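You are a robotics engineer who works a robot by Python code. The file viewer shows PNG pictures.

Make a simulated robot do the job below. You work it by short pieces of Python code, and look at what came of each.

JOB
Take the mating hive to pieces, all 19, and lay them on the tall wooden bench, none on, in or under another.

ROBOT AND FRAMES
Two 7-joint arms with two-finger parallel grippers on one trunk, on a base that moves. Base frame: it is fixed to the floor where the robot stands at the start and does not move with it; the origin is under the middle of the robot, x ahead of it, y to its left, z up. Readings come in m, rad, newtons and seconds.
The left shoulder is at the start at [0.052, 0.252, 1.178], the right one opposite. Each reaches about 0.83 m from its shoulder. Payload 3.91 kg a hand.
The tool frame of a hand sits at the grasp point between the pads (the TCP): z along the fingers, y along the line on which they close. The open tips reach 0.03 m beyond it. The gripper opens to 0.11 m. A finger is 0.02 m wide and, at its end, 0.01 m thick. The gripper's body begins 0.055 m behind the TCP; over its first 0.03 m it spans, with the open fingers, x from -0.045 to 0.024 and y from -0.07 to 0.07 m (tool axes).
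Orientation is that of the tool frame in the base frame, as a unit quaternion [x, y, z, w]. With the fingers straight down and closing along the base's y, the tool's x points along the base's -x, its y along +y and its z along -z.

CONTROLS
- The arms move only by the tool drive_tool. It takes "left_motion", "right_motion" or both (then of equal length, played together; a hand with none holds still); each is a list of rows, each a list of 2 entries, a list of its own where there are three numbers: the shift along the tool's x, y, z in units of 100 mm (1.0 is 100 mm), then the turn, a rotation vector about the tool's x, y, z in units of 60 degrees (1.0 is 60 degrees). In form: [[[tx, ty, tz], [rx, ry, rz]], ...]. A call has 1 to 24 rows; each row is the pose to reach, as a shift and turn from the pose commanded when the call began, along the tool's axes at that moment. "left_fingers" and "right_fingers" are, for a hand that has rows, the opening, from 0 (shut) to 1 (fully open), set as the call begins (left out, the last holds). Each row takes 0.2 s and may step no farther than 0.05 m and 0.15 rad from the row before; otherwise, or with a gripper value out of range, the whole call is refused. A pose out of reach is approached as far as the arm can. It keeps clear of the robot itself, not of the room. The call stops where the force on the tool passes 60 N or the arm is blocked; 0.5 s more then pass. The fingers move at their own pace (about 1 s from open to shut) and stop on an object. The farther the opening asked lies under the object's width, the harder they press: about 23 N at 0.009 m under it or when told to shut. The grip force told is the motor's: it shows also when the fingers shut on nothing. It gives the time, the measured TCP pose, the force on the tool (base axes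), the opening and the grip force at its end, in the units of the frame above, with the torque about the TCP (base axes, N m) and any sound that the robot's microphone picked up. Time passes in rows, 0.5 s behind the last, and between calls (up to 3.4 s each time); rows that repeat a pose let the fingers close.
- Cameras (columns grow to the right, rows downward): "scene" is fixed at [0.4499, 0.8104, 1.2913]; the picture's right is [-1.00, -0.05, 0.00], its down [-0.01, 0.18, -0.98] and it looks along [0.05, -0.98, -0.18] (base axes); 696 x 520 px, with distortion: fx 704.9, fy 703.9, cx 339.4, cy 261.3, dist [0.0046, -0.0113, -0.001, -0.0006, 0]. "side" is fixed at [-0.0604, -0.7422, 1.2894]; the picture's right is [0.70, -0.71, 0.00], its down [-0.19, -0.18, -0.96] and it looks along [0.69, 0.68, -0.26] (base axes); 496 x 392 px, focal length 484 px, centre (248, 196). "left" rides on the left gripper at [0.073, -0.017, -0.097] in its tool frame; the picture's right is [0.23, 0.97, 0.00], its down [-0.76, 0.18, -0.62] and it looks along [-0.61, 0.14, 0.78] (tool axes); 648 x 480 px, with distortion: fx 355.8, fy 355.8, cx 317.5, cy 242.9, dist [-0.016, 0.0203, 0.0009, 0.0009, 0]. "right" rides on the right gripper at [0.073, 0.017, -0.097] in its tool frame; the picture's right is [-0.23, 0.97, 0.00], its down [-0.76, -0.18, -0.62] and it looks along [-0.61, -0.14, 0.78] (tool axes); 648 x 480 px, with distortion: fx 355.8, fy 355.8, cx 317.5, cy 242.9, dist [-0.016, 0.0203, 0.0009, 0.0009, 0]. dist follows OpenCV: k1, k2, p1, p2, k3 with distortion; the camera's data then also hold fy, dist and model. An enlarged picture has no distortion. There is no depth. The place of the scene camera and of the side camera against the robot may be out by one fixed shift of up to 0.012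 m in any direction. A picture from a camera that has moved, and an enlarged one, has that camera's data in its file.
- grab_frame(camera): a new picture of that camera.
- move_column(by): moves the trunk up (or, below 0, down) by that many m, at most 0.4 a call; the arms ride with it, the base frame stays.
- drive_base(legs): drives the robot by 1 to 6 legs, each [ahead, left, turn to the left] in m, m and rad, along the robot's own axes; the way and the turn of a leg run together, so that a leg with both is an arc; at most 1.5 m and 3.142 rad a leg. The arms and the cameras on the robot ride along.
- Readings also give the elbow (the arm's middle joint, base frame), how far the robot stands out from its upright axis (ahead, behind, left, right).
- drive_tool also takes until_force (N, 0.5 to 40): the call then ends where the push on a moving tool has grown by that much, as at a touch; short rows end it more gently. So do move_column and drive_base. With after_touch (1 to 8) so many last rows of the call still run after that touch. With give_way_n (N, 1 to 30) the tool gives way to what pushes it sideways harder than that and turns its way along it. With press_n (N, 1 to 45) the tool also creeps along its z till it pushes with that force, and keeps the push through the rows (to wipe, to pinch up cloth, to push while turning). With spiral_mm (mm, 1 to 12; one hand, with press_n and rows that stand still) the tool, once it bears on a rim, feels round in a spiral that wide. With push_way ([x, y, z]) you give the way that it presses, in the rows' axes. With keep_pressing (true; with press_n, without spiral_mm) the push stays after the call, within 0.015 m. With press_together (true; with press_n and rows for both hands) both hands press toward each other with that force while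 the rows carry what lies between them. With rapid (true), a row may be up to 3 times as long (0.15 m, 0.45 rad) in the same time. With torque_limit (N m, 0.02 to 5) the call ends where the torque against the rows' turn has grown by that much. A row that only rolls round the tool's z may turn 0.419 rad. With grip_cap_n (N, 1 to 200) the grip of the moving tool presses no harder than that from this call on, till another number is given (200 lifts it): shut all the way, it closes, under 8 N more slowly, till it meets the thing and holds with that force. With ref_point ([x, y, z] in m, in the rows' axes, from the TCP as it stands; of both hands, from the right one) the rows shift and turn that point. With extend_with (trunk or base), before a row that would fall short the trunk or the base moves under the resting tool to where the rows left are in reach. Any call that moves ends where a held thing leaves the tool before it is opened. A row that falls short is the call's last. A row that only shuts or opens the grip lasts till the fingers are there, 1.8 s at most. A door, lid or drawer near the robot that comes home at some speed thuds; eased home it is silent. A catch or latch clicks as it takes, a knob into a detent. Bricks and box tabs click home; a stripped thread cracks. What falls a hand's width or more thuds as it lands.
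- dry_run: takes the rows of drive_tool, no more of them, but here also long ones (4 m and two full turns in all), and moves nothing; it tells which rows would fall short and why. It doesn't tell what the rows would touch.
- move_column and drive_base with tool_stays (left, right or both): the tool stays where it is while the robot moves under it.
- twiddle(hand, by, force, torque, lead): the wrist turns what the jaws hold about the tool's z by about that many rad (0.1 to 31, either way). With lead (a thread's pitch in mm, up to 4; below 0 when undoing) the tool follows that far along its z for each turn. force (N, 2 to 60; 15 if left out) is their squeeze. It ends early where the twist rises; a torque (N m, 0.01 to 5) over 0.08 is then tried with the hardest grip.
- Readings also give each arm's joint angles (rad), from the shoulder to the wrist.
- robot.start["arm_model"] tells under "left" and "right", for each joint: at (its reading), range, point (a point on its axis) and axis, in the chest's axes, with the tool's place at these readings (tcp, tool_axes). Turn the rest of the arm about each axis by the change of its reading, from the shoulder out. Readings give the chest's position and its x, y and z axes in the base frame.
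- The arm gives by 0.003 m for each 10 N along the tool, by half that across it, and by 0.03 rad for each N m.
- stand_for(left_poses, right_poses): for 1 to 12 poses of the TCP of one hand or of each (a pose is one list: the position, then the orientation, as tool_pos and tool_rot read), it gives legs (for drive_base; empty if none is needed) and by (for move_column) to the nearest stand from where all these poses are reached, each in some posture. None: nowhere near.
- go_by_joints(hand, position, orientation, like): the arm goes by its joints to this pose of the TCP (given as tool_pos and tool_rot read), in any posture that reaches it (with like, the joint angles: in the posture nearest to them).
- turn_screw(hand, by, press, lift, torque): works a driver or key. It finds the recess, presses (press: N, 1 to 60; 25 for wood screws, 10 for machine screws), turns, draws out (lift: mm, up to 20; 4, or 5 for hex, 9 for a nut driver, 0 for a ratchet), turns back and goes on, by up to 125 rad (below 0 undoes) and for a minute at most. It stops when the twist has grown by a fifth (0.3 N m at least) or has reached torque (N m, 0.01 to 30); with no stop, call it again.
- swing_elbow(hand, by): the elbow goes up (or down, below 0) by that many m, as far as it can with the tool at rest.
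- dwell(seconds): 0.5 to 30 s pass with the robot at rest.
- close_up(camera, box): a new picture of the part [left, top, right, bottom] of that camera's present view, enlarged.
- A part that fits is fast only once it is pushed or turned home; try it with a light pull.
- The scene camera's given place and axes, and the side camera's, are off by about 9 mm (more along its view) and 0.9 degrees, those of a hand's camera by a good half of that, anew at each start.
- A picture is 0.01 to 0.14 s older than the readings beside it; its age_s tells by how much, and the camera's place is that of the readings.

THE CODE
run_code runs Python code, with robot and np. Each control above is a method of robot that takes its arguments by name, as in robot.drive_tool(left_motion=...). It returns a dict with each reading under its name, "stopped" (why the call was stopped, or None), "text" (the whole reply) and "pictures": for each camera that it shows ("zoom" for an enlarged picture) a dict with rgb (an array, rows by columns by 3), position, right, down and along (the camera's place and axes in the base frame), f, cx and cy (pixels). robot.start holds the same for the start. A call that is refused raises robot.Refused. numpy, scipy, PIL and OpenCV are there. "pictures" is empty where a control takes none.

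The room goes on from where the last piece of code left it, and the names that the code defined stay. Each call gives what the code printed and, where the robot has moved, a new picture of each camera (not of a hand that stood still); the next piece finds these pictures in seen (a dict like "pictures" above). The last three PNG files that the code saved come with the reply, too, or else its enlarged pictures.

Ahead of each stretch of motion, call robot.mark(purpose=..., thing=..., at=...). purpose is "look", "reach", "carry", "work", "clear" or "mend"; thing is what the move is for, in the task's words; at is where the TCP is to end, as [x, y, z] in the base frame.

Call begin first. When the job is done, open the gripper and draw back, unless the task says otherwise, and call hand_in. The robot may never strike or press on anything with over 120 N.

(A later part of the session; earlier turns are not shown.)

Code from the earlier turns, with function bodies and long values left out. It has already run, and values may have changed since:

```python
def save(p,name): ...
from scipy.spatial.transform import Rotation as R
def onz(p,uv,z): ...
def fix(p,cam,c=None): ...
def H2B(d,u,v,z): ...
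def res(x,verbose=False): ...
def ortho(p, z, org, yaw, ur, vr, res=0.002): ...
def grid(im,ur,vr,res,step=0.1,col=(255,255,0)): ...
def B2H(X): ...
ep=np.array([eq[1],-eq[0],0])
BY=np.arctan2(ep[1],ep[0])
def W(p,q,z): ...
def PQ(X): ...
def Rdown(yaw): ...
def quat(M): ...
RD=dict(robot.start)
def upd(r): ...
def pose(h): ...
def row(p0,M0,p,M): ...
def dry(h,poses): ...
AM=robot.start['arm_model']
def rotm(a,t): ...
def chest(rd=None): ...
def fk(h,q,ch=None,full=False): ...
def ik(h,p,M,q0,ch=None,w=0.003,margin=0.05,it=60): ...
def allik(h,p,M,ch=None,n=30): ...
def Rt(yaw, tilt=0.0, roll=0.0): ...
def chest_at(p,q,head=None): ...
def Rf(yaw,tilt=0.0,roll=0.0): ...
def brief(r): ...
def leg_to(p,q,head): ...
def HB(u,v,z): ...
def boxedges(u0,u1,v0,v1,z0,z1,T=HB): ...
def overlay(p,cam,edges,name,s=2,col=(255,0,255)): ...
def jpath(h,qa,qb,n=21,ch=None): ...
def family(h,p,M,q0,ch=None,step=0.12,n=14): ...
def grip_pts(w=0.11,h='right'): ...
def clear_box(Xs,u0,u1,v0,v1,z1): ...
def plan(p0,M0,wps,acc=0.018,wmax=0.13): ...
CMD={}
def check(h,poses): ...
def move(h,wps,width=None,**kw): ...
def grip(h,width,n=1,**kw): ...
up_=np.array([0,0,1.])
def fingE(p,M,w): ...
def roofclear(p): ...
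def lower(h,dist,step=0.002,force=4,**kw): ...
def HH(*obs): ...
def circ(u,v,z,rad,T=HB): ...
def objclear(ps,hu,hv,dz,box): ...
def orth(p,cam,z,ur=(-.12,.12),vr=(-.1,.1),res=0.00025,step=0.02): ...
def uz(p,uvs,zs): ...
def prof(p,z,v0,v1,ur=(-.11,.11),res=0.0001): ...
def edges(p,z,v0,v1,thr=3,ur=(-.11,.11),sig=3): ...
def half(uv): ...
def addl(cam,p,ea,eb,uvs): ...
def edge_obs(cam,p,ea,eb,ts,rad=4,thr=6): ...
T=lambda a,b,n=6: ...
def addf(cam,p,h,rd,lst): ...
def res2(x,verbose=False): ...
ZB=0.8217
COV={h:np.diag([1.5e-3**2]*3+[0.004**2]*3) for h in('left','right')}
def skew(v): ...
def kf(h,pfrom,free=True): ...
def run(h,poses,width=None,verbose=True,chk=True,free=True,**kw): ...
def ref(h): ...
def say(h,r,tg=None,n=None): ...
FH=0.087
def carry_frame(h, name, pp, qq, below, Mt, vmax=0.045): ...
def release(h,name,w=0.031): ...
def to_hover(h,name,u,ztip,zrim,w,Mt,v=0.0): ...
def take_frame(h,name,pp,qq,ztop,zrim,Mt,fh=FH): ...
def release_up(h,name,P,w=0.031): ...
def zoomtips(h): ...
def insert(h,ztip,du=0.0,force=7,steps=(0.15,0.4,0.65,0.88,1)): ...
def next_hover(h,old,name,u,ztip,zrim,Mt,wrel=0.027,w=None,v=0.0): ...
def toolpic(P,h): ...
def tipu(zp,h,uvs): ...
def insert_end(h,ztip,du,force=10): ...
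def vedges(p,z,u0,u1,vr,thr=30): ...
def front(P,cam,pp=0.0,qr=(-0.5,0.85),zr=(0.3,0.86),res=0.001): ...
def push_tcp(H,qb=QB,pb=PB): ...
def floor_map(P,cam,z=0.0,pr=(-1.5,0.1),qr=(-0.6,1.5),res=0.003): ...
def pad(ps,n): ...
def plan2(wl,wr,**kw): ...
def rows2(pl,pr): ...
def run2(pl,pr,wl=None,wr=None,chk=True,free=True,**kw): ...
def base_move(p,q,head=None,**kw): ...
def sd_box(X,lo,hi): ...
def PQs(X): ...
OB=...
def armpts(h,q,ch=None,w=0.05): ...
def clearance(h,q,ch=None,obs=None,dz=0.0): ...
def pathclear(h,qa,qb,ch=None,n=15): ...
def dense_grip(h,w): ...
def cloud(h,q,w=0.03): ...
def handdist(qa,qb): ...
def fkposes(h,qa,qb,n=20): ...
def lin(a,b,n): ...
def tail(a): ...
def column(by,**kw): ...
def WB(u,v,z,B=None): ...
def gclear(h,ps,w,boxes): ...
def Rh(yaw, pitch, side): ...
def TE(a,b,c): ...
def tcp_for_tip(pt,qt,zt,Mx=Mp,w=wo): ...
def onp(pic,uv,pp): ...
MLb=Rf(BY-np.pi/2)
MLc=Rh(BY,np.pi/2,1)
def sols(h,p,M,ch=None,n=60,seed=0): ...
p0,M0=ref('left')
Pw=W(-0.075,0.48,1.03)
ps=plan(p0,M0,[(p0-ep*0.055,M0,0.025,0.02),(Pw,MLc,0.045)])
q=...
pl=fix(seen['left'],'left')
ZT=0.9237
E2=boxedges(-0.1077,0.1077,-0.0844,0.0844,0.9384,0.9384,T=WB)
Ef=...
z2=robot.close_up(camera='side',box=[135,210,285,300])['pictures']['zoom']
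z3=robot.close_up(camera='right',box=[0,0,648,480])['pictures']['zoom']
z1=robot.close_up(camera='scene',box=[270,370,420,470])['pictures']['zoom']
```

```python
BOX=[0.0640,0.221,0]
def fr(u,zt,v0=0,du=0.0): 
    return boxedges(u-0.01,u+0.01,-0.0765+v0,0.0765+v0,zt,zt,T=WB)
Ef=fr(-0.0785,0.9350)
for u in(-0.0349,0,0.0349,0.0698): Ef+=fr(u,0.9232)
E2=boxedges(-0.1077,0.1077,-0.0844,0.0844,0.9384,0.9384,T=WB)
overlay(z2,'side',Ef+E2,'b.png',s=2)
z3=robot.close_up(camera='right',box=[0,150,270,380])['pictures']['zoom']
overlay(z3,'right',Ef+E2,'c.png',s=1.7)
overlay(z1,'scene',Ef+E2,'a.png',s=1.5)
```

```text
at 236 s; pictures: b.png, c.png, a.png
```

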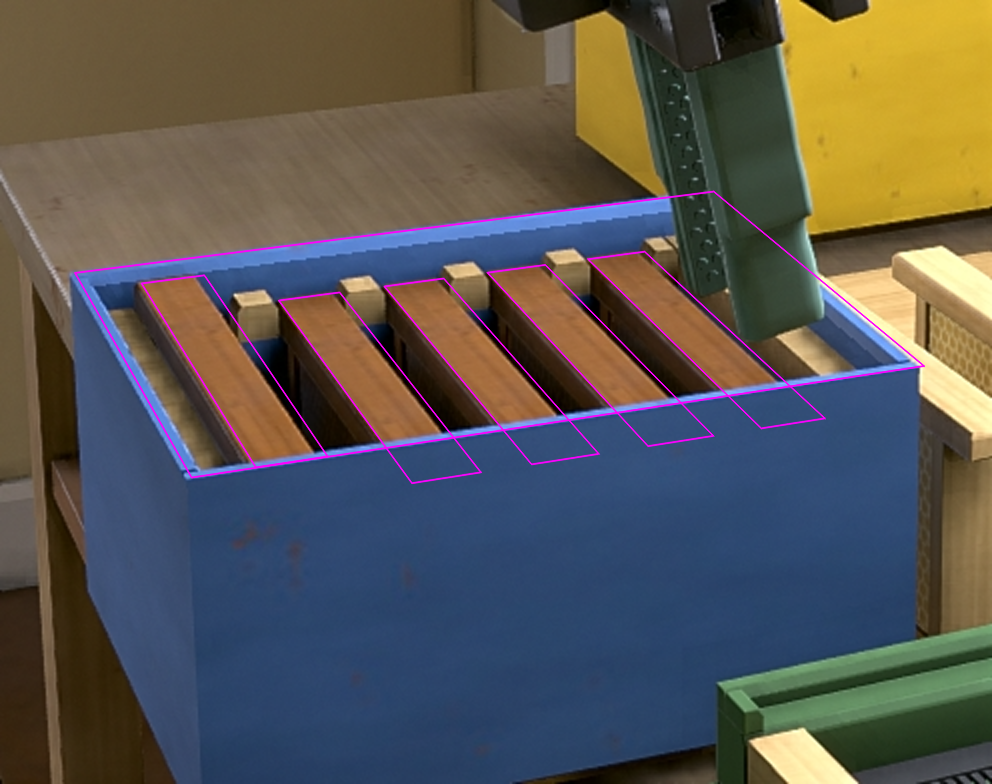

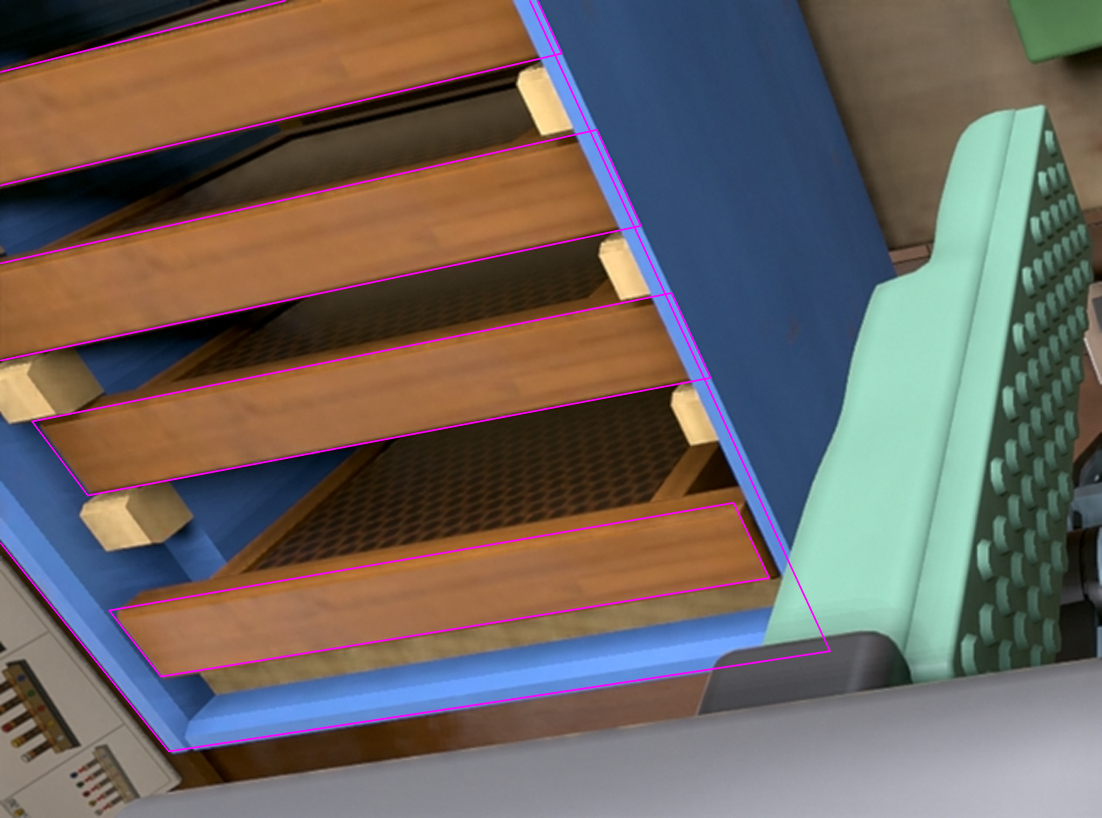

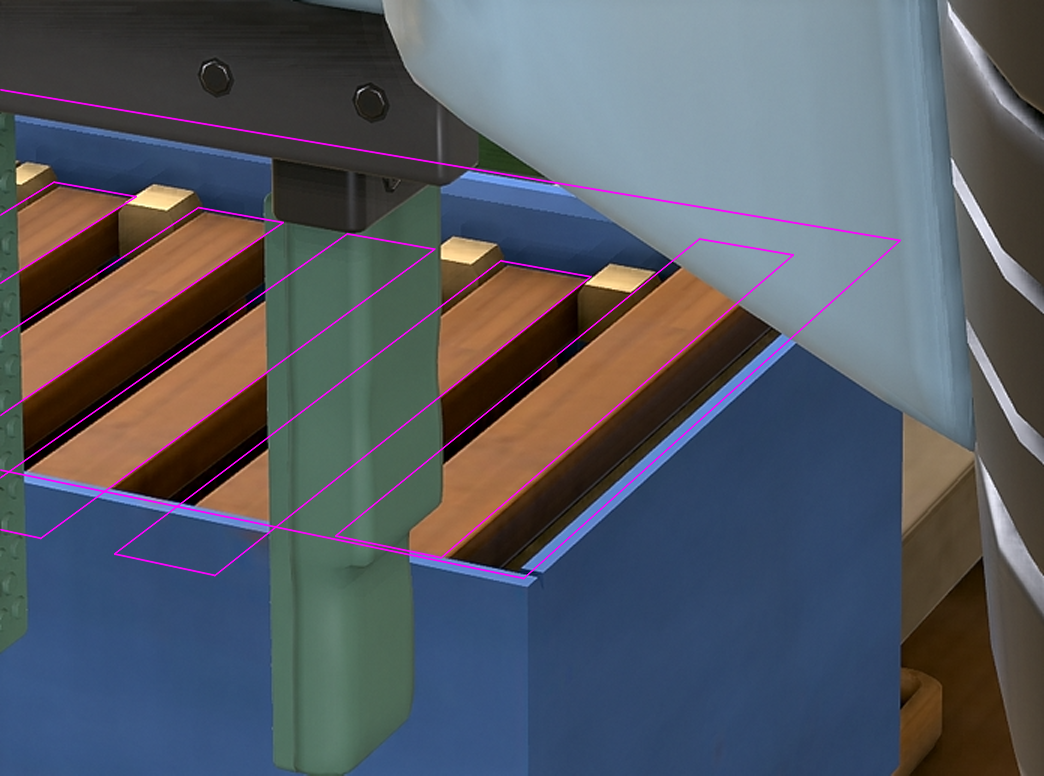

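```python
cp,cR=chest(); MRb=Rf(BY+np.pi/2); Mdb=Rf(BY)
qr=np.array(RD['right_joint angles']); ql=np.array(RD['left_joint angles']); print(qr)
TG=[('right',(-0.015,0.221,0.958),MRb),('right',(-0.015,0.221,1.06),MRb),('right',(0.134,0.221,0.942),MRb),('right',(0.134,0.221,1.07),MRb),
('right',(0.145,-0.225,0.927),MRb),('right',(0.055,-0.225,0.927),MRb),('right',(0.055,-0.225,1.05),MRb),('right',(0.11,-0.35,0.927),Mdb),('right',(0.11,-0.40,0.927),Mdb),
('right',(0.196,0,0.885),Mdb),('right',(0.098,0,0.895),MRb),('right',(0.09,0.22,0.86),MRb),('right',(0.38,0.0,0.86),Rf(BY,0.4)),
('left',(-0.034,0.221,0.90),MLc),('left',(-0.034,0.221,0.97),MLc),('left',(0.03,0.70,0.90),MLc),('left',(0.196,0,0.885),Mdb)]
for dp in(0.115,0.15):
    ch=(cp+ep*dp,cR); print('base p',-0.472+dp)
    for h,P,Mx in TG:
        q,e=ik(h,W(*P),Mx,qr if h=='right' else ql,ch); c=clearance(h,q,ch)
        print('  ',h,P,q.round(2),round(e,4),{k:round(float(v),3) for k,v in c.items() if k in('torso','head')})
```

```text
[ 1.923  0.386 -1.871  1.497 -1.587  1.253  1.115]
base p -0.357
   right (-0.015, 0.221, 0.958) [ 1.79 -0.06 -1.89  1.63 -1.57  1.25  0.12] 0.0 {'torso': 0.178, 'head': 0.192}
   right (-0.015, 0.221, 1.06) [ 1.95 -0.03 -1.73  1.68 -1.4   1.39  0.1 ] 0.0 {'torso': 0.159, 'head': 0.126}
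   right (0.134, 0.221, 0.942) [ 1.68 -0.18 -1.85  0.95 -1.48  1.3  -0.44] 0.0001 {'torso': 0.327, 'head': 0.315}
   right (0.134, 0.221, 1.07) [ 1.89 -0.14 -1.73  1.04 -1.38  1.48 -0.42] 0.0001 {'torso': 0.304, 'head': 0.263}
   right (0.145, -0.225, 0.927) [ 1.77  0.87 -1.98  1.48 -1.52  1.17 -0.98] 0.0001 {'torso': 0.379, 'head': 0.372}
   right (0.055, -0.225, 0.927) [ 1.85  1.08 -2.08  1.87 -1.66  1.14 -0.78] 0.0001 {'torso': 0.302, 'head': 0.309}
   right (0.055, -0.225, 1.05) [ 2.05  1.15 -1.94  1.95 -1.5   1.43 -0.81] 0.0001 {'torso': 0.282, 'head': 0.251}
   right (0.11, -0.35, 0.927) [ 1.8   1.1  -2.03  1.43 -1.49  1.15  0.31] 0.0001 {'torso': 0.411, 'head': 0.415}
   right (0.11, -0.4, 0.927) [ 1.79  1.12 -2.03  1.3  -1.44  1.16  0.14] 0.0002 {'torso': 0.442, 'head': 0.449}
   right (0.196, 0, 0.885) [ 1.63  0.28 -1.92  1.1  -1.51  1.17  0.83] 0.0 {'torso': 0.399, 'head': 0.399}
   right (0.098, 0, 0.895) [ 1.72  0.46 -2.01  1.63 -1.64  1.12 -0.38] 0.0001 {'torso': 0.301, 'head': 0.317}
   right (0.09, 0.22, 0.86) [ 1.56 -0.17 -1.96  1.05 -1.57  1.17 -0.31] 0.0001 {'torso': 0.299, 'head': 0.335}
   right (0.38, 0.0, 0.86) [ 1.42 -0.21 -1.81  0.08 -1.45  0.81  0.19] 0.046 {'torso': 0.453, 'head': 0.464}
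   left (-0.034, 0.221, 0.9) [ 1.06  0.51 -1.31  2.07  0.98 -1.74 -0.14] 0.0001 {'torso': 0.17, 'head': 0.23}
   left (-0.034, 0.221, 0.97) [ 1.17  0.5  -1.24  2.16  1.14 -1.86 -0.06] 0.0001 {'torso': 0.157, 'head': 0.171}
   left (0.03, 0.7, 0.9) [ 0.93  1.36 -1.04  1.49  1.43 -1.27 -1.46] 0.0001 {'torso': 0.424, 'head': 0.451}
   left (0.196, 0, 0.885) [ 1.45 -0.35 -1.57  0.48  1.33 -1.3  -2.28] 0.0382 {'torso': 0.367, 'head': 0.369}
base p -0.32199999999999995
   right (-0.015, 0.221, 0.958) [ 1.8  -0.08 -1.89  1.74 -1.59  1.24  0.24] 0.0001 {'torso': 0.143, 'head': 0.172}
   right (-0.015, 0.221, 1.06) [ 1.96 -0.04 -1.73  1.78 -1.41  1.37  0.21] 0.0001 {'torso': 0.124, 'head': 0.096}
   right (0.134, 0.221, 0.942) [ 1.71 -0.12 -1.87  1.16 -1.51  1.28 -0.29] 0.0 {'torso': 0.292, 'head': 0.286}
   right (0.134, 0.221, 1.07) [ 1.91 -0.08 -1.73  1.23 -1.38  1.46 -0.28] 0.0 {'torso': 0.269, 'head': 0.229}
   right (0.145, -0.225, 0.927) [ 1.81  0.95 -2.02  1.64 -1.58  1.15 -0.89] 0.0001 {'torso': 0.348, 'head': 0.346}
   right (0.055, -0.225, 0.927) [ 1.88  1.16 -2.12  2.   -1.72  1.15 -0.71] 0.0001 {'torso': 0.273, 'head': 0.288}
   right (0.055, -0.225, 1.05) [ 2.08  1.24 -1.95  2.08 -1.52  1.45 -0.75] 0.0001 {'torso': 0.255, 'head': 0.226}
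   right (0.11, -0.35, 0.927) [ 1.84  1.2  -2.06  1.59 -1.55  1.15  0.37] 0.0001 {'torso': 0.384, 'head': 0.395}
   right (0.11, -0.4, 0.927) [ 1.83  1.23 -2.06  1.46 -1.49  1.15  0.2 ] 0.0 {'torso': 0.417, 'head': 0.43}
   right (0.196, 0, 0.885) [ 1.66  0.36 -1.95  1.31 -1.56  1.15  0.97] 0.0002 {'torso': 0.365, 'head': 0.371}
   right (0.098, 0, 0.895) [ 1.74  0.49 -2.04  1.77 -1.69  1.11 -0.26] 0.0 {'torso': 0.267, 'head': 0.292}
   right (0.09, 0.22, 0.86) [ 1.59 -0.13 -1.98  1.23 -1.61  1.15 -0.17] 0.0001 {'torso': 0.265, 'head': 0.312}
   right (0.38, 0.0, 0.86) [ 1.45 -0.1  -1.8   0.19 -1.59  0.83  0.38] 0.0143 {'torso': 0.465, 'head': 0.469}
   left (-0.034, 0.221, 0.9) [ 1.02  0.53 -1.34  2.17  0.95 -1.77 -0.06] 0.0001 {'torso': 0.136, 'head': 0.214}
   left (-0.034, 0.221, 0.97) [ 1.15  0.5  -1.26  2.27  1.14 -1.89  0.04] 0.0001 {'torso': 0.122, 'head': 0.151}
   left (0.03, 0.7, 0.9) [ 0.86  1.47 -1.06  1.62  1.47 -1.18 -1.43] 0.0001 {'torso': 0.407, 'head': 0.438}
   left (0.196, 0, 0.885) [ 1.43 -0.35 -1.57  0.55  1.3  -1.34 -2.21] 0.0179 {'torso': 0.351, 'head': 0.358}
at 236 s; pictures: none, as the robot has not moved
```

```python
robot.mark(purpose='reach',thing='first lower frame (step up to the bench)',at=list(WB(-0.078,0,0.958)))
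b0=np.array(RD['robot x, y, heading']); pr0=pose('right')
r=upd(robot.drive_base(legs=[[0.13,0,0]],tool_stays='right')); b1=np.array(RD['robot x, y, heading'])
for h in('left','right'):
    CMD[h]=pose(h); COV[h]=np.diag([1.1e-3**2]*3+[0.003**2]*3); say(h,r)
print('base',PQ([b1[0],b1[1],0]).round(4),b1[2]-BY,r['stopped'])
if not r['stopped']:
    Ph=WB(-0.078,0,0.9435+0.03)
    r=move('right',[(Ph+up_*0.045,MRb,0.045,(0.03,0.025)),(Ph,MRb,0.014)],width=0.026)
def show(h,Ef,name='z1.png',box=None):
    box=box or ([215,95,435,258] if h=='right' else [190,95,410,258])
    z=robot.close_up(camera=h,box=box)['pictures']['zoom']; overlay(z,h,Ef,name,s=1.7); return z
z=show('right',Ef+E2)
```

```text
left n=None t=239.7 pq=[0.0548 0.4793 1.0291] uv=[-118.8  484.8] F=[0.8, -0.6, -0.8] T=[0.02, -0.01, 0.0] w=0.0462 g=0.0 q=[ 1.2   1.15 -0.97  2.02  1.41 -1.74 -0.78]
right n=None t=239.7 pq=[0.0683 0.0282 1.0383] uv=[-126.8   33.6] F=[-0.1, -0.4, 0.8] T=[-0.02, 0.01, 0.02] w=0.0237 g=0.0 q=[ 2.    0.52 -1.9   2.04 -1.69  1.28  1.52]
base [-0.3421  0.1304  0.    ] -0.0031831270802189504 None
right n=17 t=243.5 pq=[-0.0135  0.2217  0.9734] uv=[-199.3  230.7] F=[0.3, 0.3, -0.4] T=[0.0, 0.0, 0.02] w=0.0259 g=0.0 q=[ 1.82 -0.06 -1.86  1.68 -1.55  1.27  0.16] err(u,v,z)=[ 0.6  0.7 -0.1] rot=[-0.001  0.002 -0.001]
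at 243 s; pictures: scene, right, left, side, z1.png
```

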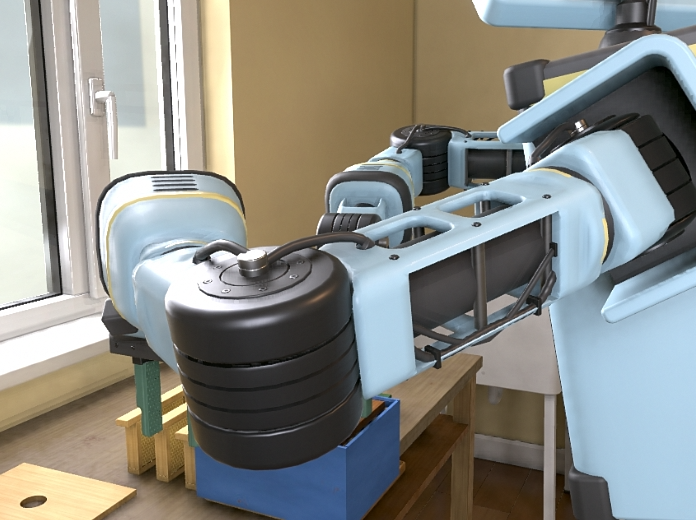

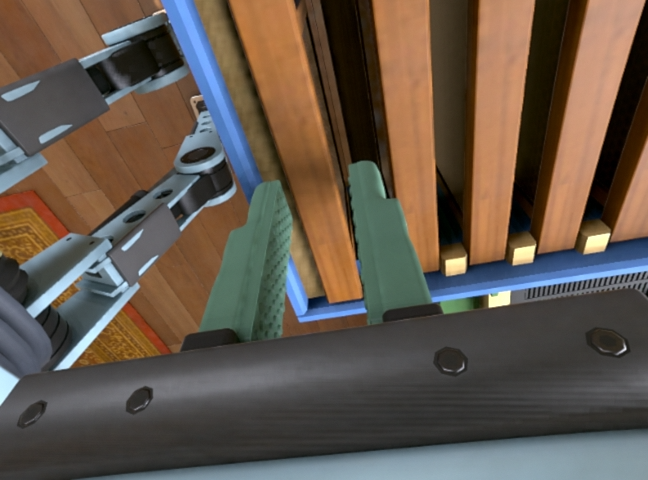

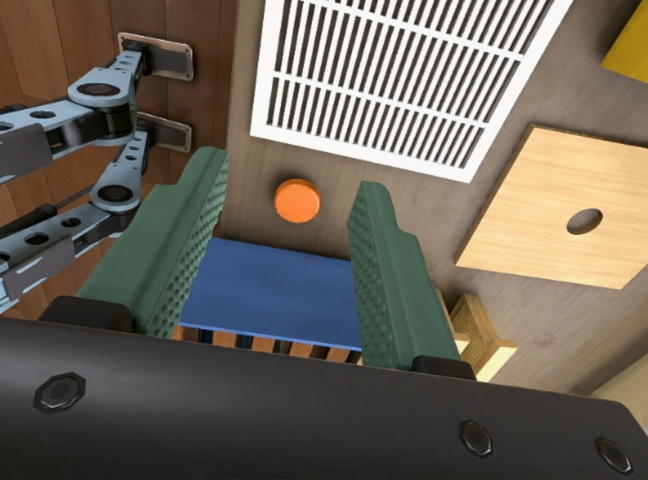

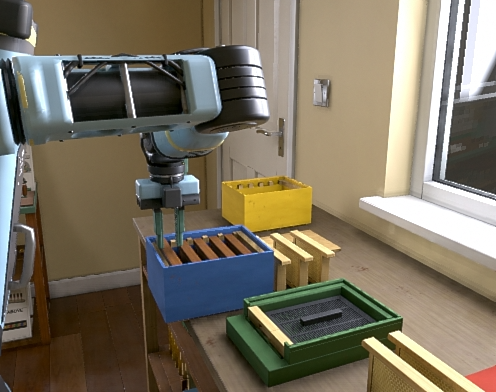

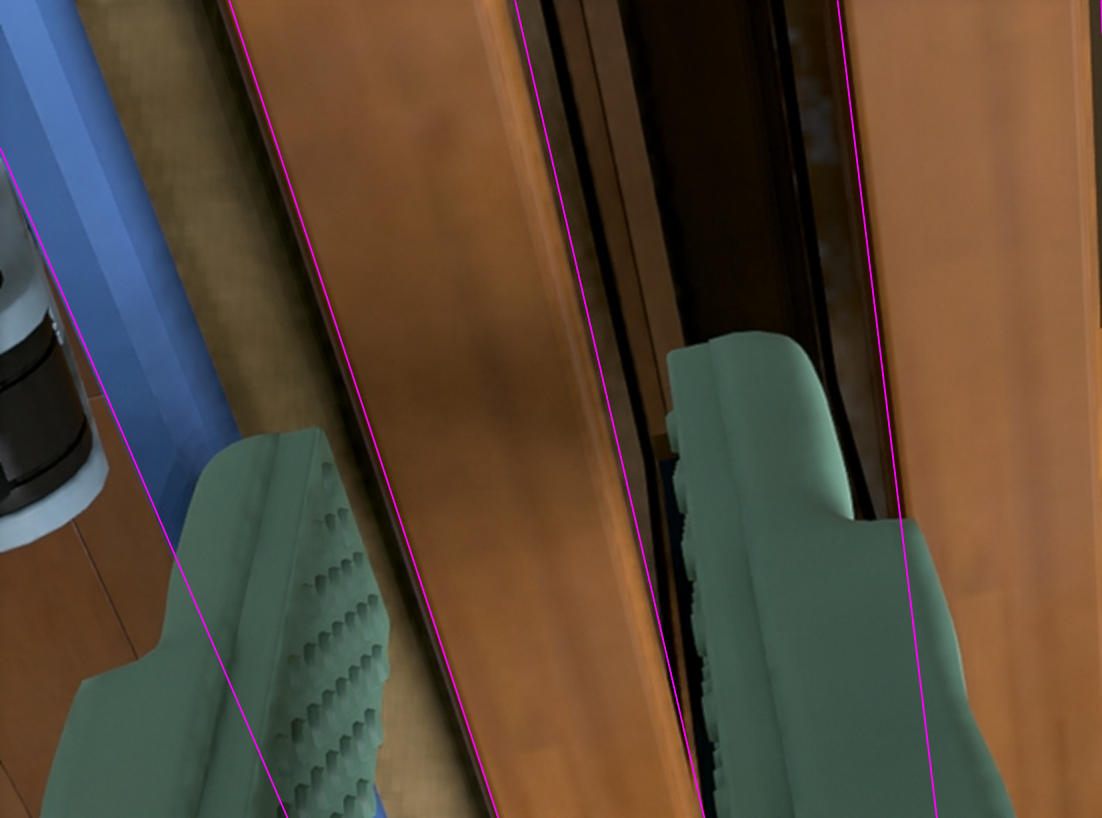

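```python
robot.mark(purpose='reach',thing='first lower frame',at=list(WB(-0.078,0,0.9582)))
r=insert('right',0.9282,0.0,force=6)
tipz=pose('right')[0][2]-0.03; print('tip z',tipz)
if tipz<0.9300:
    r=grip('right',0.0)
z=show('right',E2)
```

```text
right n=5 t=244.8 pq=[-0.0147  0.2198  0.9581] uv=[-200.6  228.9] F=[-0.1, -0.3, -1.3] T=[0.0, 0.03, 0.03] w=0.0259 g=0.1 q=[ 1.79 -0.07 -1.88  1.68 -1.57  1.25  0.16] err(u,v,z)=[-1.1 -1.5 -0.1] rot=[-0.001  0.001 -0.   ]
tip z 0.9280999999999999
right n=1 t=245.4 pq=[-0.0148  0.2198  0.9582] uv=[-200.7  228.8] F=[0.7, -0.4, 0.4] T=[0.0, -0.03, -0.01] w=0.0188 g=23.4 q=[ 1.79 -0.07 -1.88  1.68 -1.57  1.25  0.16] err(u,v,z)=[-1.2 -1.5  0. ] rot=[ 0.002  0.    -0.   ] | right_mean force: [-0.19, 0.2, 0.18]
at 245 s; pictures: scene, right, side, z1.png
```

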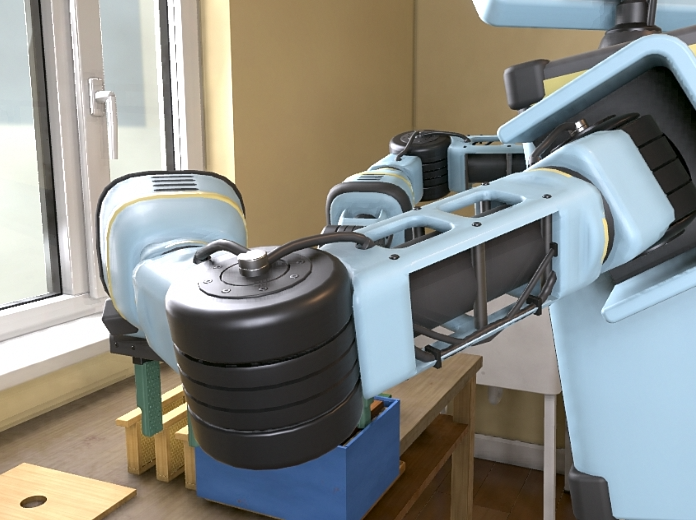

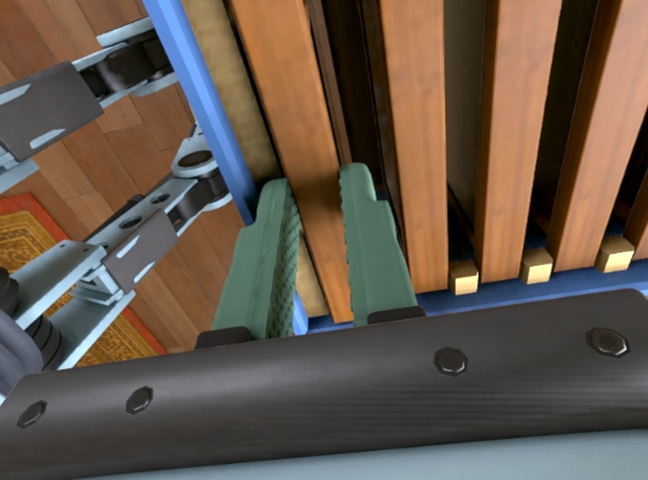

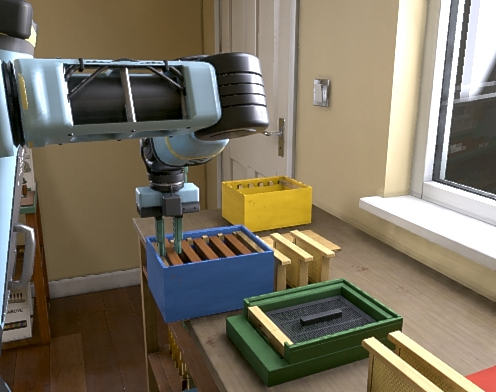

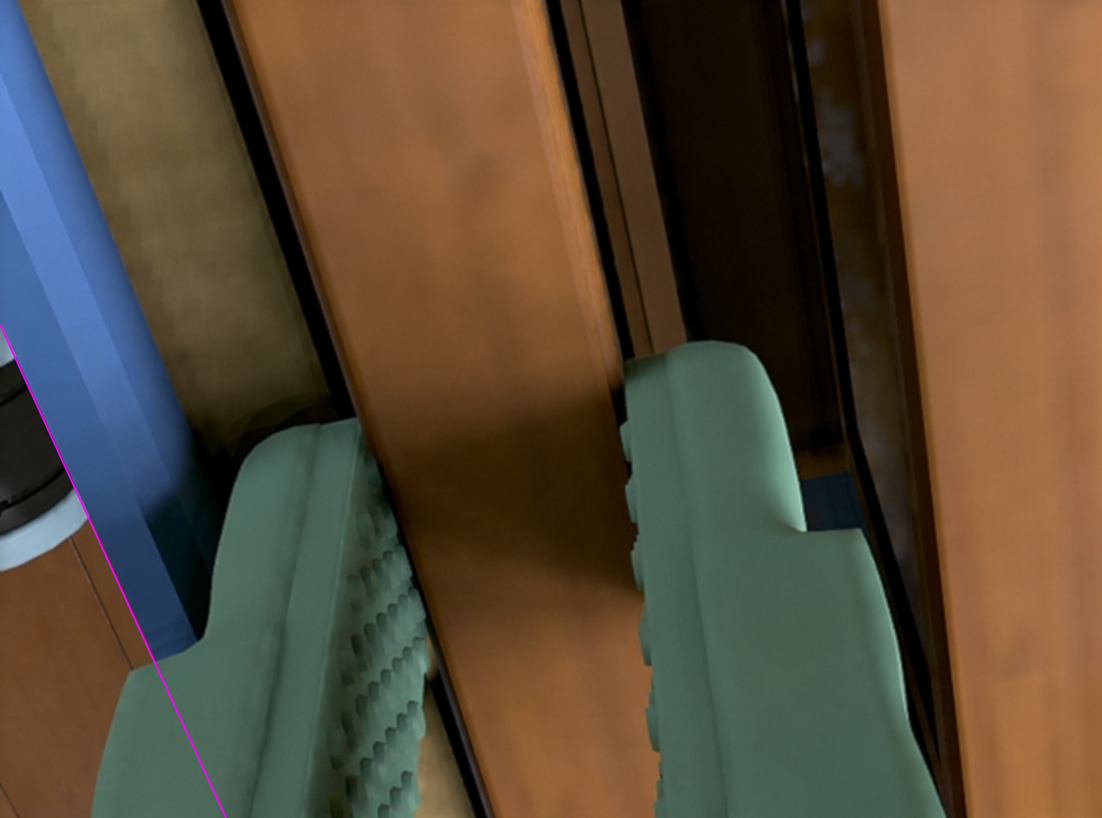

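```python
def carry_frame(h,name,pp,qq,ztop,zrim,Mt,drift=0.0,fh=FH):
    p0,M0=ref(h); below=p0[2]-(ztop-fh); Pp=W(pp,qq,ZB+below)
    robot.mark(purpose='carry',thing=name,at=list(Pp))
    zc=zrim+below+0.033; a=p0+ep*drift; a[2]=zc; top=Pp.copy(); top[2]=max(zc-0.008,Pp[2]+0.07)
    r=move(h,[(p0+up_*0.015+ep*drift,M0,0.010,0.0),(a,M0,0.03,(0.026,0.05)),(top,Mt,0.045,(0.035,0.05)),(Pp+up_*0.03,Mt,0.045,0.0),(Pp+up_*0.004,Mt,0.016)])
    if r['stopped'] or not 0.016<r[h+'_width']<0.0215: print('trouble'); return None
    r=lower(h,0.009,0.0015,3)
    print('foot z at stop',round(pose(h)[0][2]-below,4))
    return r
p0,M0=ref('right'); 
r=None
# rotation should be over before the descent, and begin only when the frame is out of the box
below=p0[2]-(0.9345-FH); zc=0.9384+below+0.033; a=p0+ep*0.004; a[2]=zc; Pp=W(0.11,-0.40,ZB+below); top=Pp.copy(); top[2]=zc-0.008
ps=plan(p0,M0,[(p0+up_*0.015+ep*0.004,M0,0.010,0.0),(a,M0,0.03,(0.026,0.05)),(top,Mdb,0.045,(0.035,0.05)),(Pp+up_*0.03,Mdb,0.045,0.0),(Pp+up_*0.004,Mdb,0.016)])
for p,M in ps: print(PQ(p).round(3),round(p[2]-below,3),round(R.from_matrix(M@M0.T).as_rotvec()[2],2))
print(check('right',ps))
```

```text
[-0.011  0.221  0.967] 0.856 0.0
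[-0.01   0.221  0.977] 0.866 0.0
[-0.01   0.221  1.   ] 0.889 0.0
[-0.01   0.221  1.029] 0.919 0.0
[-0.01   0.221  1.058] 0.948 0.0
[-0.005  0.2    1.079] 0.968 -0.01
[-0.001  0.176  1.081] 0.971 -0.11
[0.007 0.136 1.081] 0.97 -0.22
[0.015 0.093 1.08 ] 0.97 -0.33
[0.023 0.05  1.08 ] 0.969 -0.43
[0.032 0.007 1.079] 0.969 -0.54
[ 0.04  -0.036  1.079] 0.968 -0.65
[ 0.048 -0.079  1.078] 0.968 -0.76
[ 0.057 -0.122  1.078] 0.967 -0.87
[ 0.065 -0.165  1.077] 0.966 -0.98
[ 0.073 -0.208  1.077] 0.966 -1.09
[ 0.081 -0.251  1.076] 0.965 -1.19
[ 0.09  -0.294  1.075] 0.965 -1.3
[ 0.098 -0.337  1.075] 0.964 -1.41
[ 0.105 -0.373  1.074] 0.963 -1.51
[ 0.109 -0.393  1.06 ] 0.949 -1.57
[ 0.11  -0.4    1.026] 0.915 -1.57
[ 0.11  -0.4    0.987] 0.877 -1.57
[ 0.11  -0.4    0.963] 0.852 -1.57
[ 0.11  -0.4    0.947] 0.837 -1.57
[ 0.11  -0.4    0.936] 0.826 -1.57
every row is in reach
at 245 s; pictures: scene, side
```

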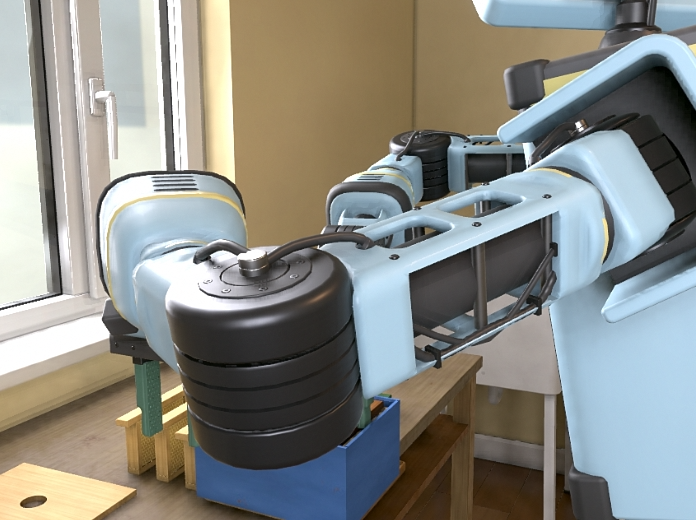

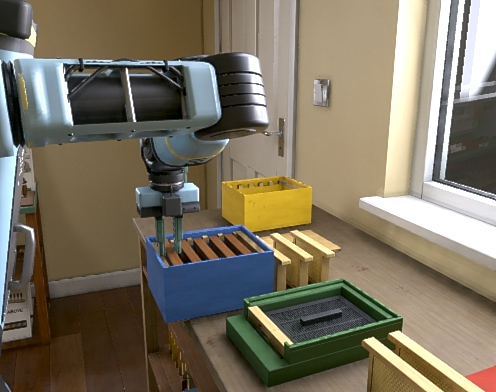

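```python
print(PQ([-0.0604,-0.7422,1.29]))
def fplan(h,pp,qq,ztop,zrim,Mt,drift=0.0,fh=FH):
    p0,M0=ref(h); below=p0[2]-(ztop-fh); Pp=W(pp,qq,ZB+below)
    zc=zrim+below+0.033; a=p0+ep*drift; a[2]=zc; top=Pp.copy(); top[2]=max(zc-0.015,Pp[2]+0.07)
    for vl,acc in((0.03,0.018),(0.036,0.02),(0.04,0.024),(0.044,0.028)):
        ps=plan(p0,M0,[(p0+up_*0.015+ep*drift,M0,0.011,0.0),(a,M0,vl,(0.026,0.05)),(top,Mt,0.0488,(0.035,0.05)),(Pp+up_*0.03,Mt,0.0488,0.0),(Pp+up_*0.004,Mt,0.018)],acc=acc,wmax=0.135)
        if len(ps)<=24: break
    return ps,Pp,below
def carry_frame(h,name,pp,qq,ztop,zrim,Mt,drift=0.0):
    ps,Pp,below=fplan(h,pp,qq,ztop,zrim,Mt,drift)
    robot.mark(purpose='carry',thing=name,at=list(Pp))
    r=run(h,ps)
    if r['stopped'] or not 0.016<r[h+'_width']<0.0215: print('trouble'); return None
    r=lower(h,0.009,0.0015,3)
    print('foot z at stop',round(pose(h)[0][2]-below,4))
    return r
ps,Pp,below=fplan('right',0.11,-0.395,0.9345,0.9384,Mdb,0.004); print(len(ps),np.linalg.norm(np.diff([p for p,M in ps],axis=0),axis=1).max())
if len(ps)<=24: r=carry_frame('right','first lower frame',0.11,-0.395,0.9345,0.9384,Mdb,0.004); print(PQ(RD['right_elbow']))
```

```text
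[-0.1964 -0.6425  1.29  ]
24 0.04828932095923157
right n=24 t=250.7 pq=[ 0.1104 -0.3973  0.9364] uv=[-104.9 -393.5] F=[0.4, 0.1, 0.1] T=[0.02, -0.01, 0.0] w=0.0188 g=23.1 q=[ 1.83  1.18 -2.02  1.39 -1.48  1.18  0.18] err(u,v,z)=[ 0.3 -2.4  0. ] rot=[-0.    -0.002  0.003]
right n=6 t=252.2 pq=[ 0.1108 -0.395   0.933 ] uv=[-104.4 -391.2] F=[-0.8, 0.0, 0.8] T=[-0.05, 0.01, 0.01] w=0.0188 g=22.9 q=[ 1.82  1.18 -2.02  1.39 -1.48  1.18  0.19] err(u,v,z)=[0.5 0.8 5.5] rot=[-0.    -0.001  0.   ] STOP: stopped in row 5 (right hand): the force on the tool changed by as much as was asked; the 
foot z at stop 0.8223
[-0.1762 -0.4165  1.2397]
at 252 s; pictures: scene, right, side
```

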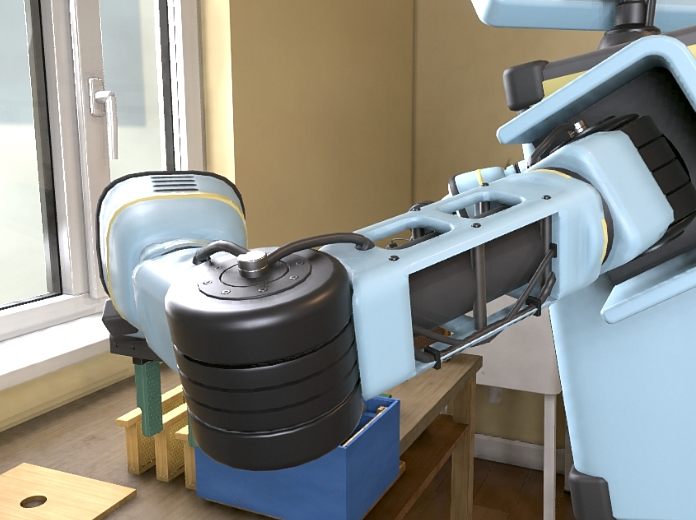

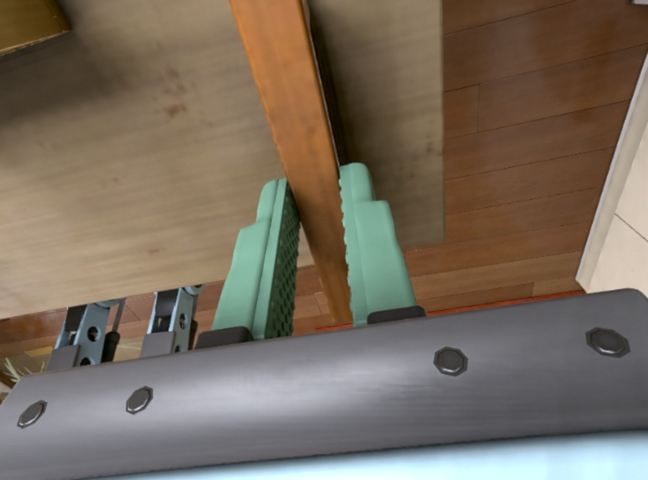

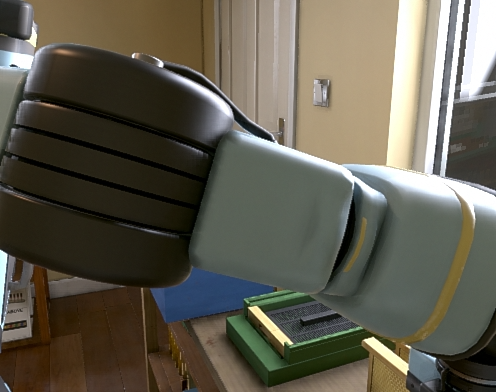

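```python
def frame_in_hand(h,ztop_off):
    p,M=pose(h); T=lambda a,b,c: p+M[:,0]*a+M[:,1]*b+M[:,2]*c
    return boxedges(-0.0765,0.0765,-0.01,0.01,ztop_off,ztop_off+0.01,T=T)+boxedges(-0.058,0.058,-0.01,0.01,ztop_off+0.01,ztop_off+FH,T=T)
z=show('right',frame_in_hand('right',0.9582-0.9345),box=[190,0,460,200])
```

```text
at 252 s; pictures: z1.png
```

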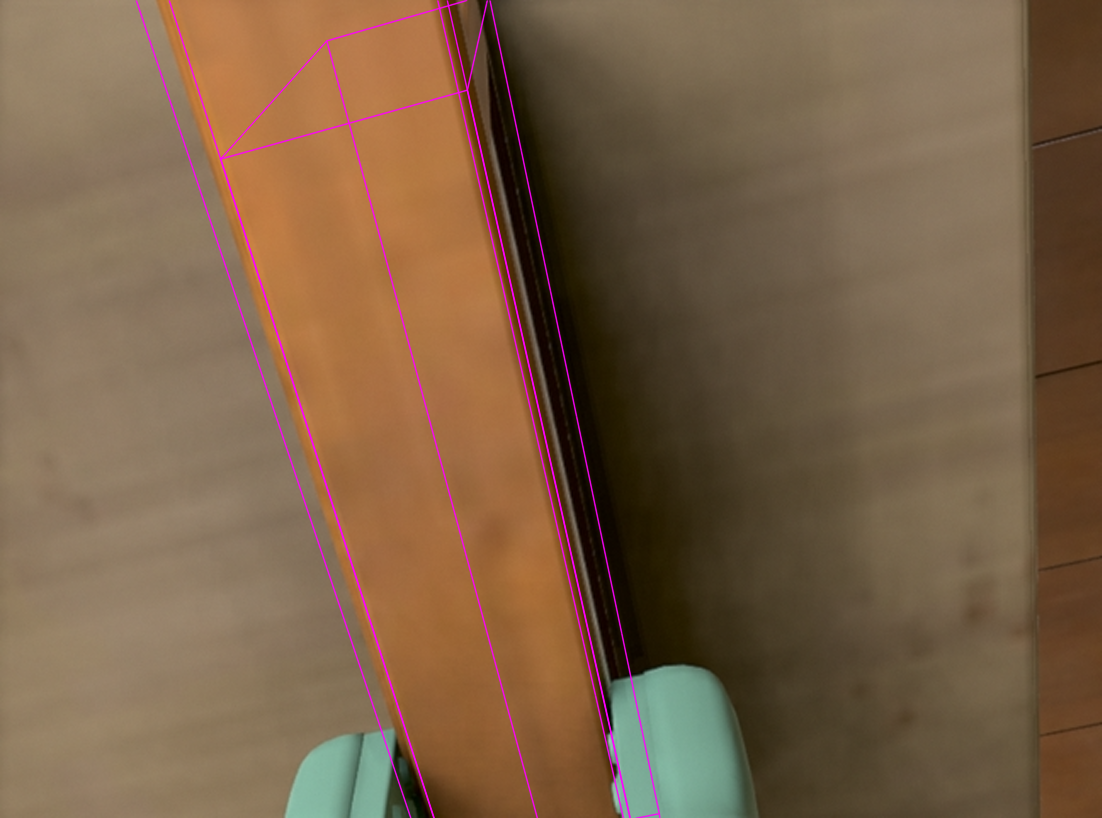

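```python
ZT=0.9232; ZR=0.9384
def next_hover_b(h,old,name,u,ztip,Mt,wrel=0.027,w=None):
    p0,M0=ref(h); robot.mark(purpose='clear',thing=old,at=list(p0+up_*0.035))
    grip(h,wrel,verbose=False)
    Pg=WB(u,0,ztip+0.03); zc=max(ZR+0.06,p0[2]+0.07)
    if w is not None:
        move(h,[(p0+up_*0.03,M0,0.025)],verbose=False); p0,M0=ref(h); pre=[]
    else: pre=[(p0+up_*0.03,M0,0.018,(0.004,0.02))]
    robot.mark(purpose='reach',thing=name,at=list(Pg-up_*0.015))
    a=p0.copy(); a[2]=zc; a[:2]+=(Pg-p0)[:2]*0.08; b=Pg.copy(); b[2]=zc
    for acc in(0.018,0.022,0.028):
        ps=plan(p0,M0,pre+[(a,M0,0.0488,(0.05,0.06)),(b,Mt,0.0488,(0.03,0.025)),(Pg,Mt,0.014)],acc=acc,wmax=0.135)
        if len(ps)<=24: break
    return run(h,ps,w)
r=next_hover_b('right','first lower frame','second lower frame',-0.0358,ZT+0.005,MRb)
Ef=[]
for u in(-0.0349,0,0.0349,0.0698): Ef+=fr(u,ZT)
z=show('right',Ef+E2)
```

```text
right n=20 t=257.7 pq=[0.028  0.2219 0.9568] uv=[-157.9  228.9] F=[-1.0, -0.8, 0.1] T=[0.02, 0.04, 0.0] w=0.0272 g=0.1 q=[ 1.76 -0.06 -1.86  1.54 -1.57  1.28  0.02] err(u,v,z)=[-0.2  0.9 -1.4] rot=[ 0.003 -0.001  0.002]
at 258 s; pictures: scene, right, side, z1.png
```

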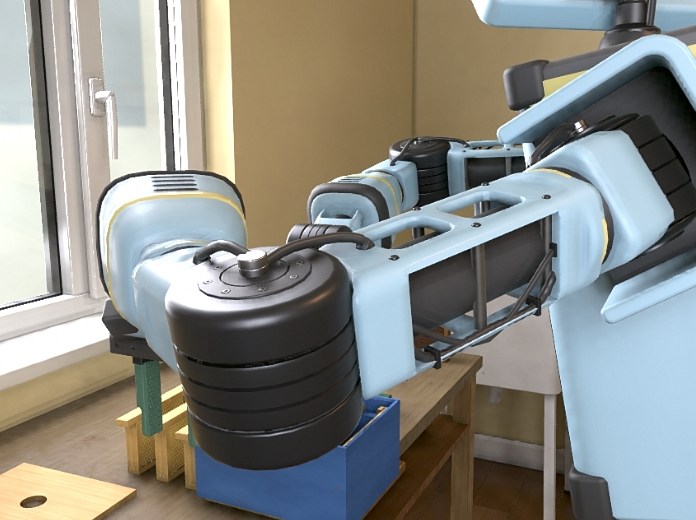

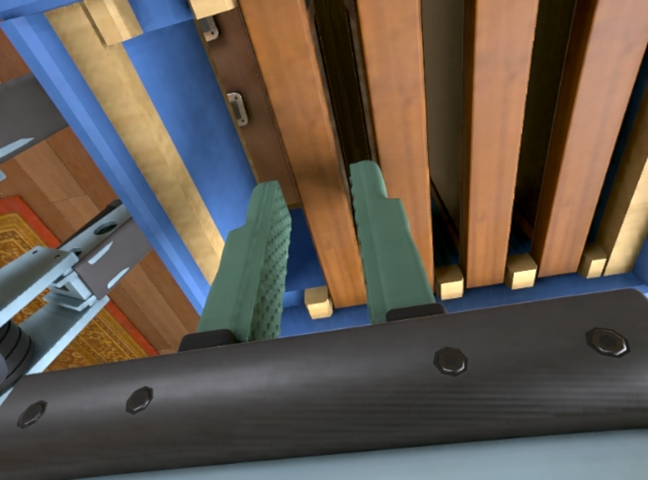

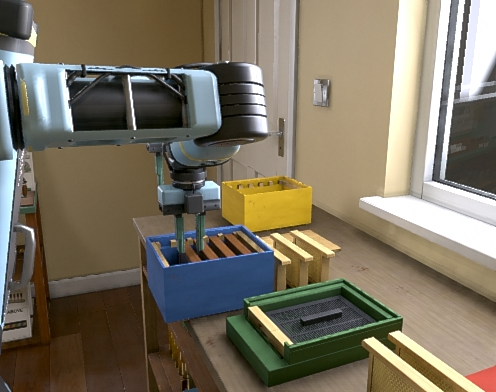

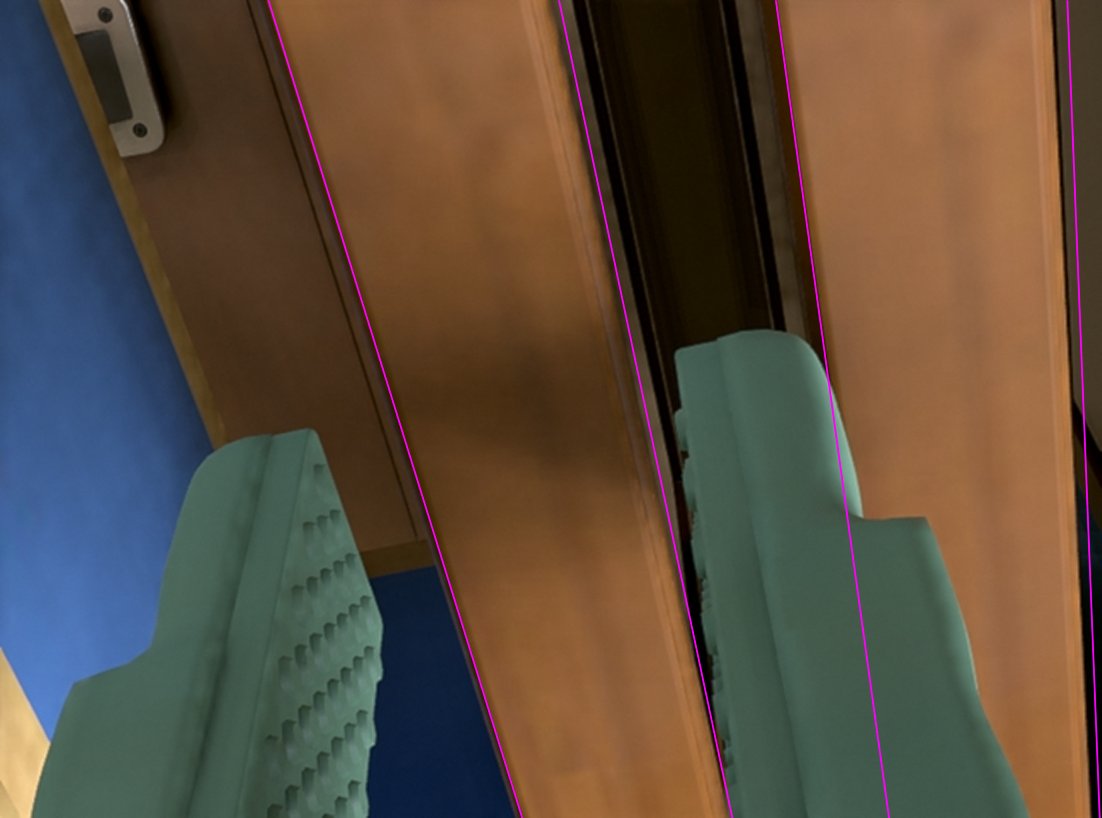

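```python
def pick_carry(name,u,pp,qq,Mt,du=0.0,depth=0.012,end=False):
    robot.mark(purpose='reach',thing=name,at=list(WB(u,0,ZT-depth+0.03)))
    r=insert_end('right',ZT-depth,du) if end else insert('right',ZT-depth,du)
    tipz=pose('right')[0][2]-0.03; print('depth',ZT-tipz)
    if r['stopped'] and ZT-tipz<0.007: return None
    r=grip('right',0.0)
    if not 0.016<r['right_width']<0.0215: print('unexpected grip'); return None
    off=pose('right')[0][2]-ZT
    r=carry_frame('right',name,pp,qq,ZT,ZR,Mt)
    if r is not None: show('right',frame_in_hand('right',off),box=[190,0,460,200])
    return r
r=pick_carry('second lower frame',-0.0358,0.11,-0.345,Mdb,du=-0.0003)
```

```text
right n=5 t=259.1 pq=[0.0274 0.2214 0.9423] uv=[-158.5  228.5] F=[0.4, -0.9, 0.3] T=[0.0, -0.03, 0.0] w=0.0272 g=0.1 q=[ 1.74 -0.07 -1.88  1.52 -1.59  1.26  0.02] err(u,v,z)=[-0.3  0.2  1.1] rot=[-0.     0.     0.001]
depth 0.01090000000000002
right n=1 t=259.7 pq=[0.0273 0.2212 0.9423] uv=[-158.6  228.3] F=[-1.0, 0.0, 1.1] T=[0.02, 0.03, -0.01] w=0.019 g=23.3 q=[ 1.74 -0.07 -1.88  1.52 -1.59  1.26  0.02] err(u,v,z)=[-0.5  0.   1.1] rot=[0.    0.003 0.001] | right_mean force: [0.31, -0.47, 0.18]
right n=24 t=265.0 pq=[ 0.1096 -0.3456  0.9307] uv=[-103.3 -341.8] F=[0.6, -0.2, -0.8] T=[-0.02, -0.01, 0.01] w=0.019 g=22.6 q=[ 1.8   1.15 -1.99  1.52 -1.54  1.18  0.35] err(u,v,z)=[-0.5 -0.5  0. ] rot=[0.    0.    0.003]
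right n=6 t=266.4 pq=[ 0.1091 -0.3451  0.9264] uv=[-103.7 -341.3] F=[-0.4, 0.3, 0.4] T=[-0.04, -0.01, 0.04] w=0.019 g=23.0 q=[ 1.79  1.15 -1.99  1.52 -1.54  1.18  0.35] err(u,v,z)=[-0.8  0.1  4.7] rot=[ 0.002 -0.     0.001] STOP: stopped in row 4 (right hand): the force on the tool changed by as much as was asked; the 
foot z at stop 0.8214
at 266 s; pictures: scene, right, side, z1.png
```

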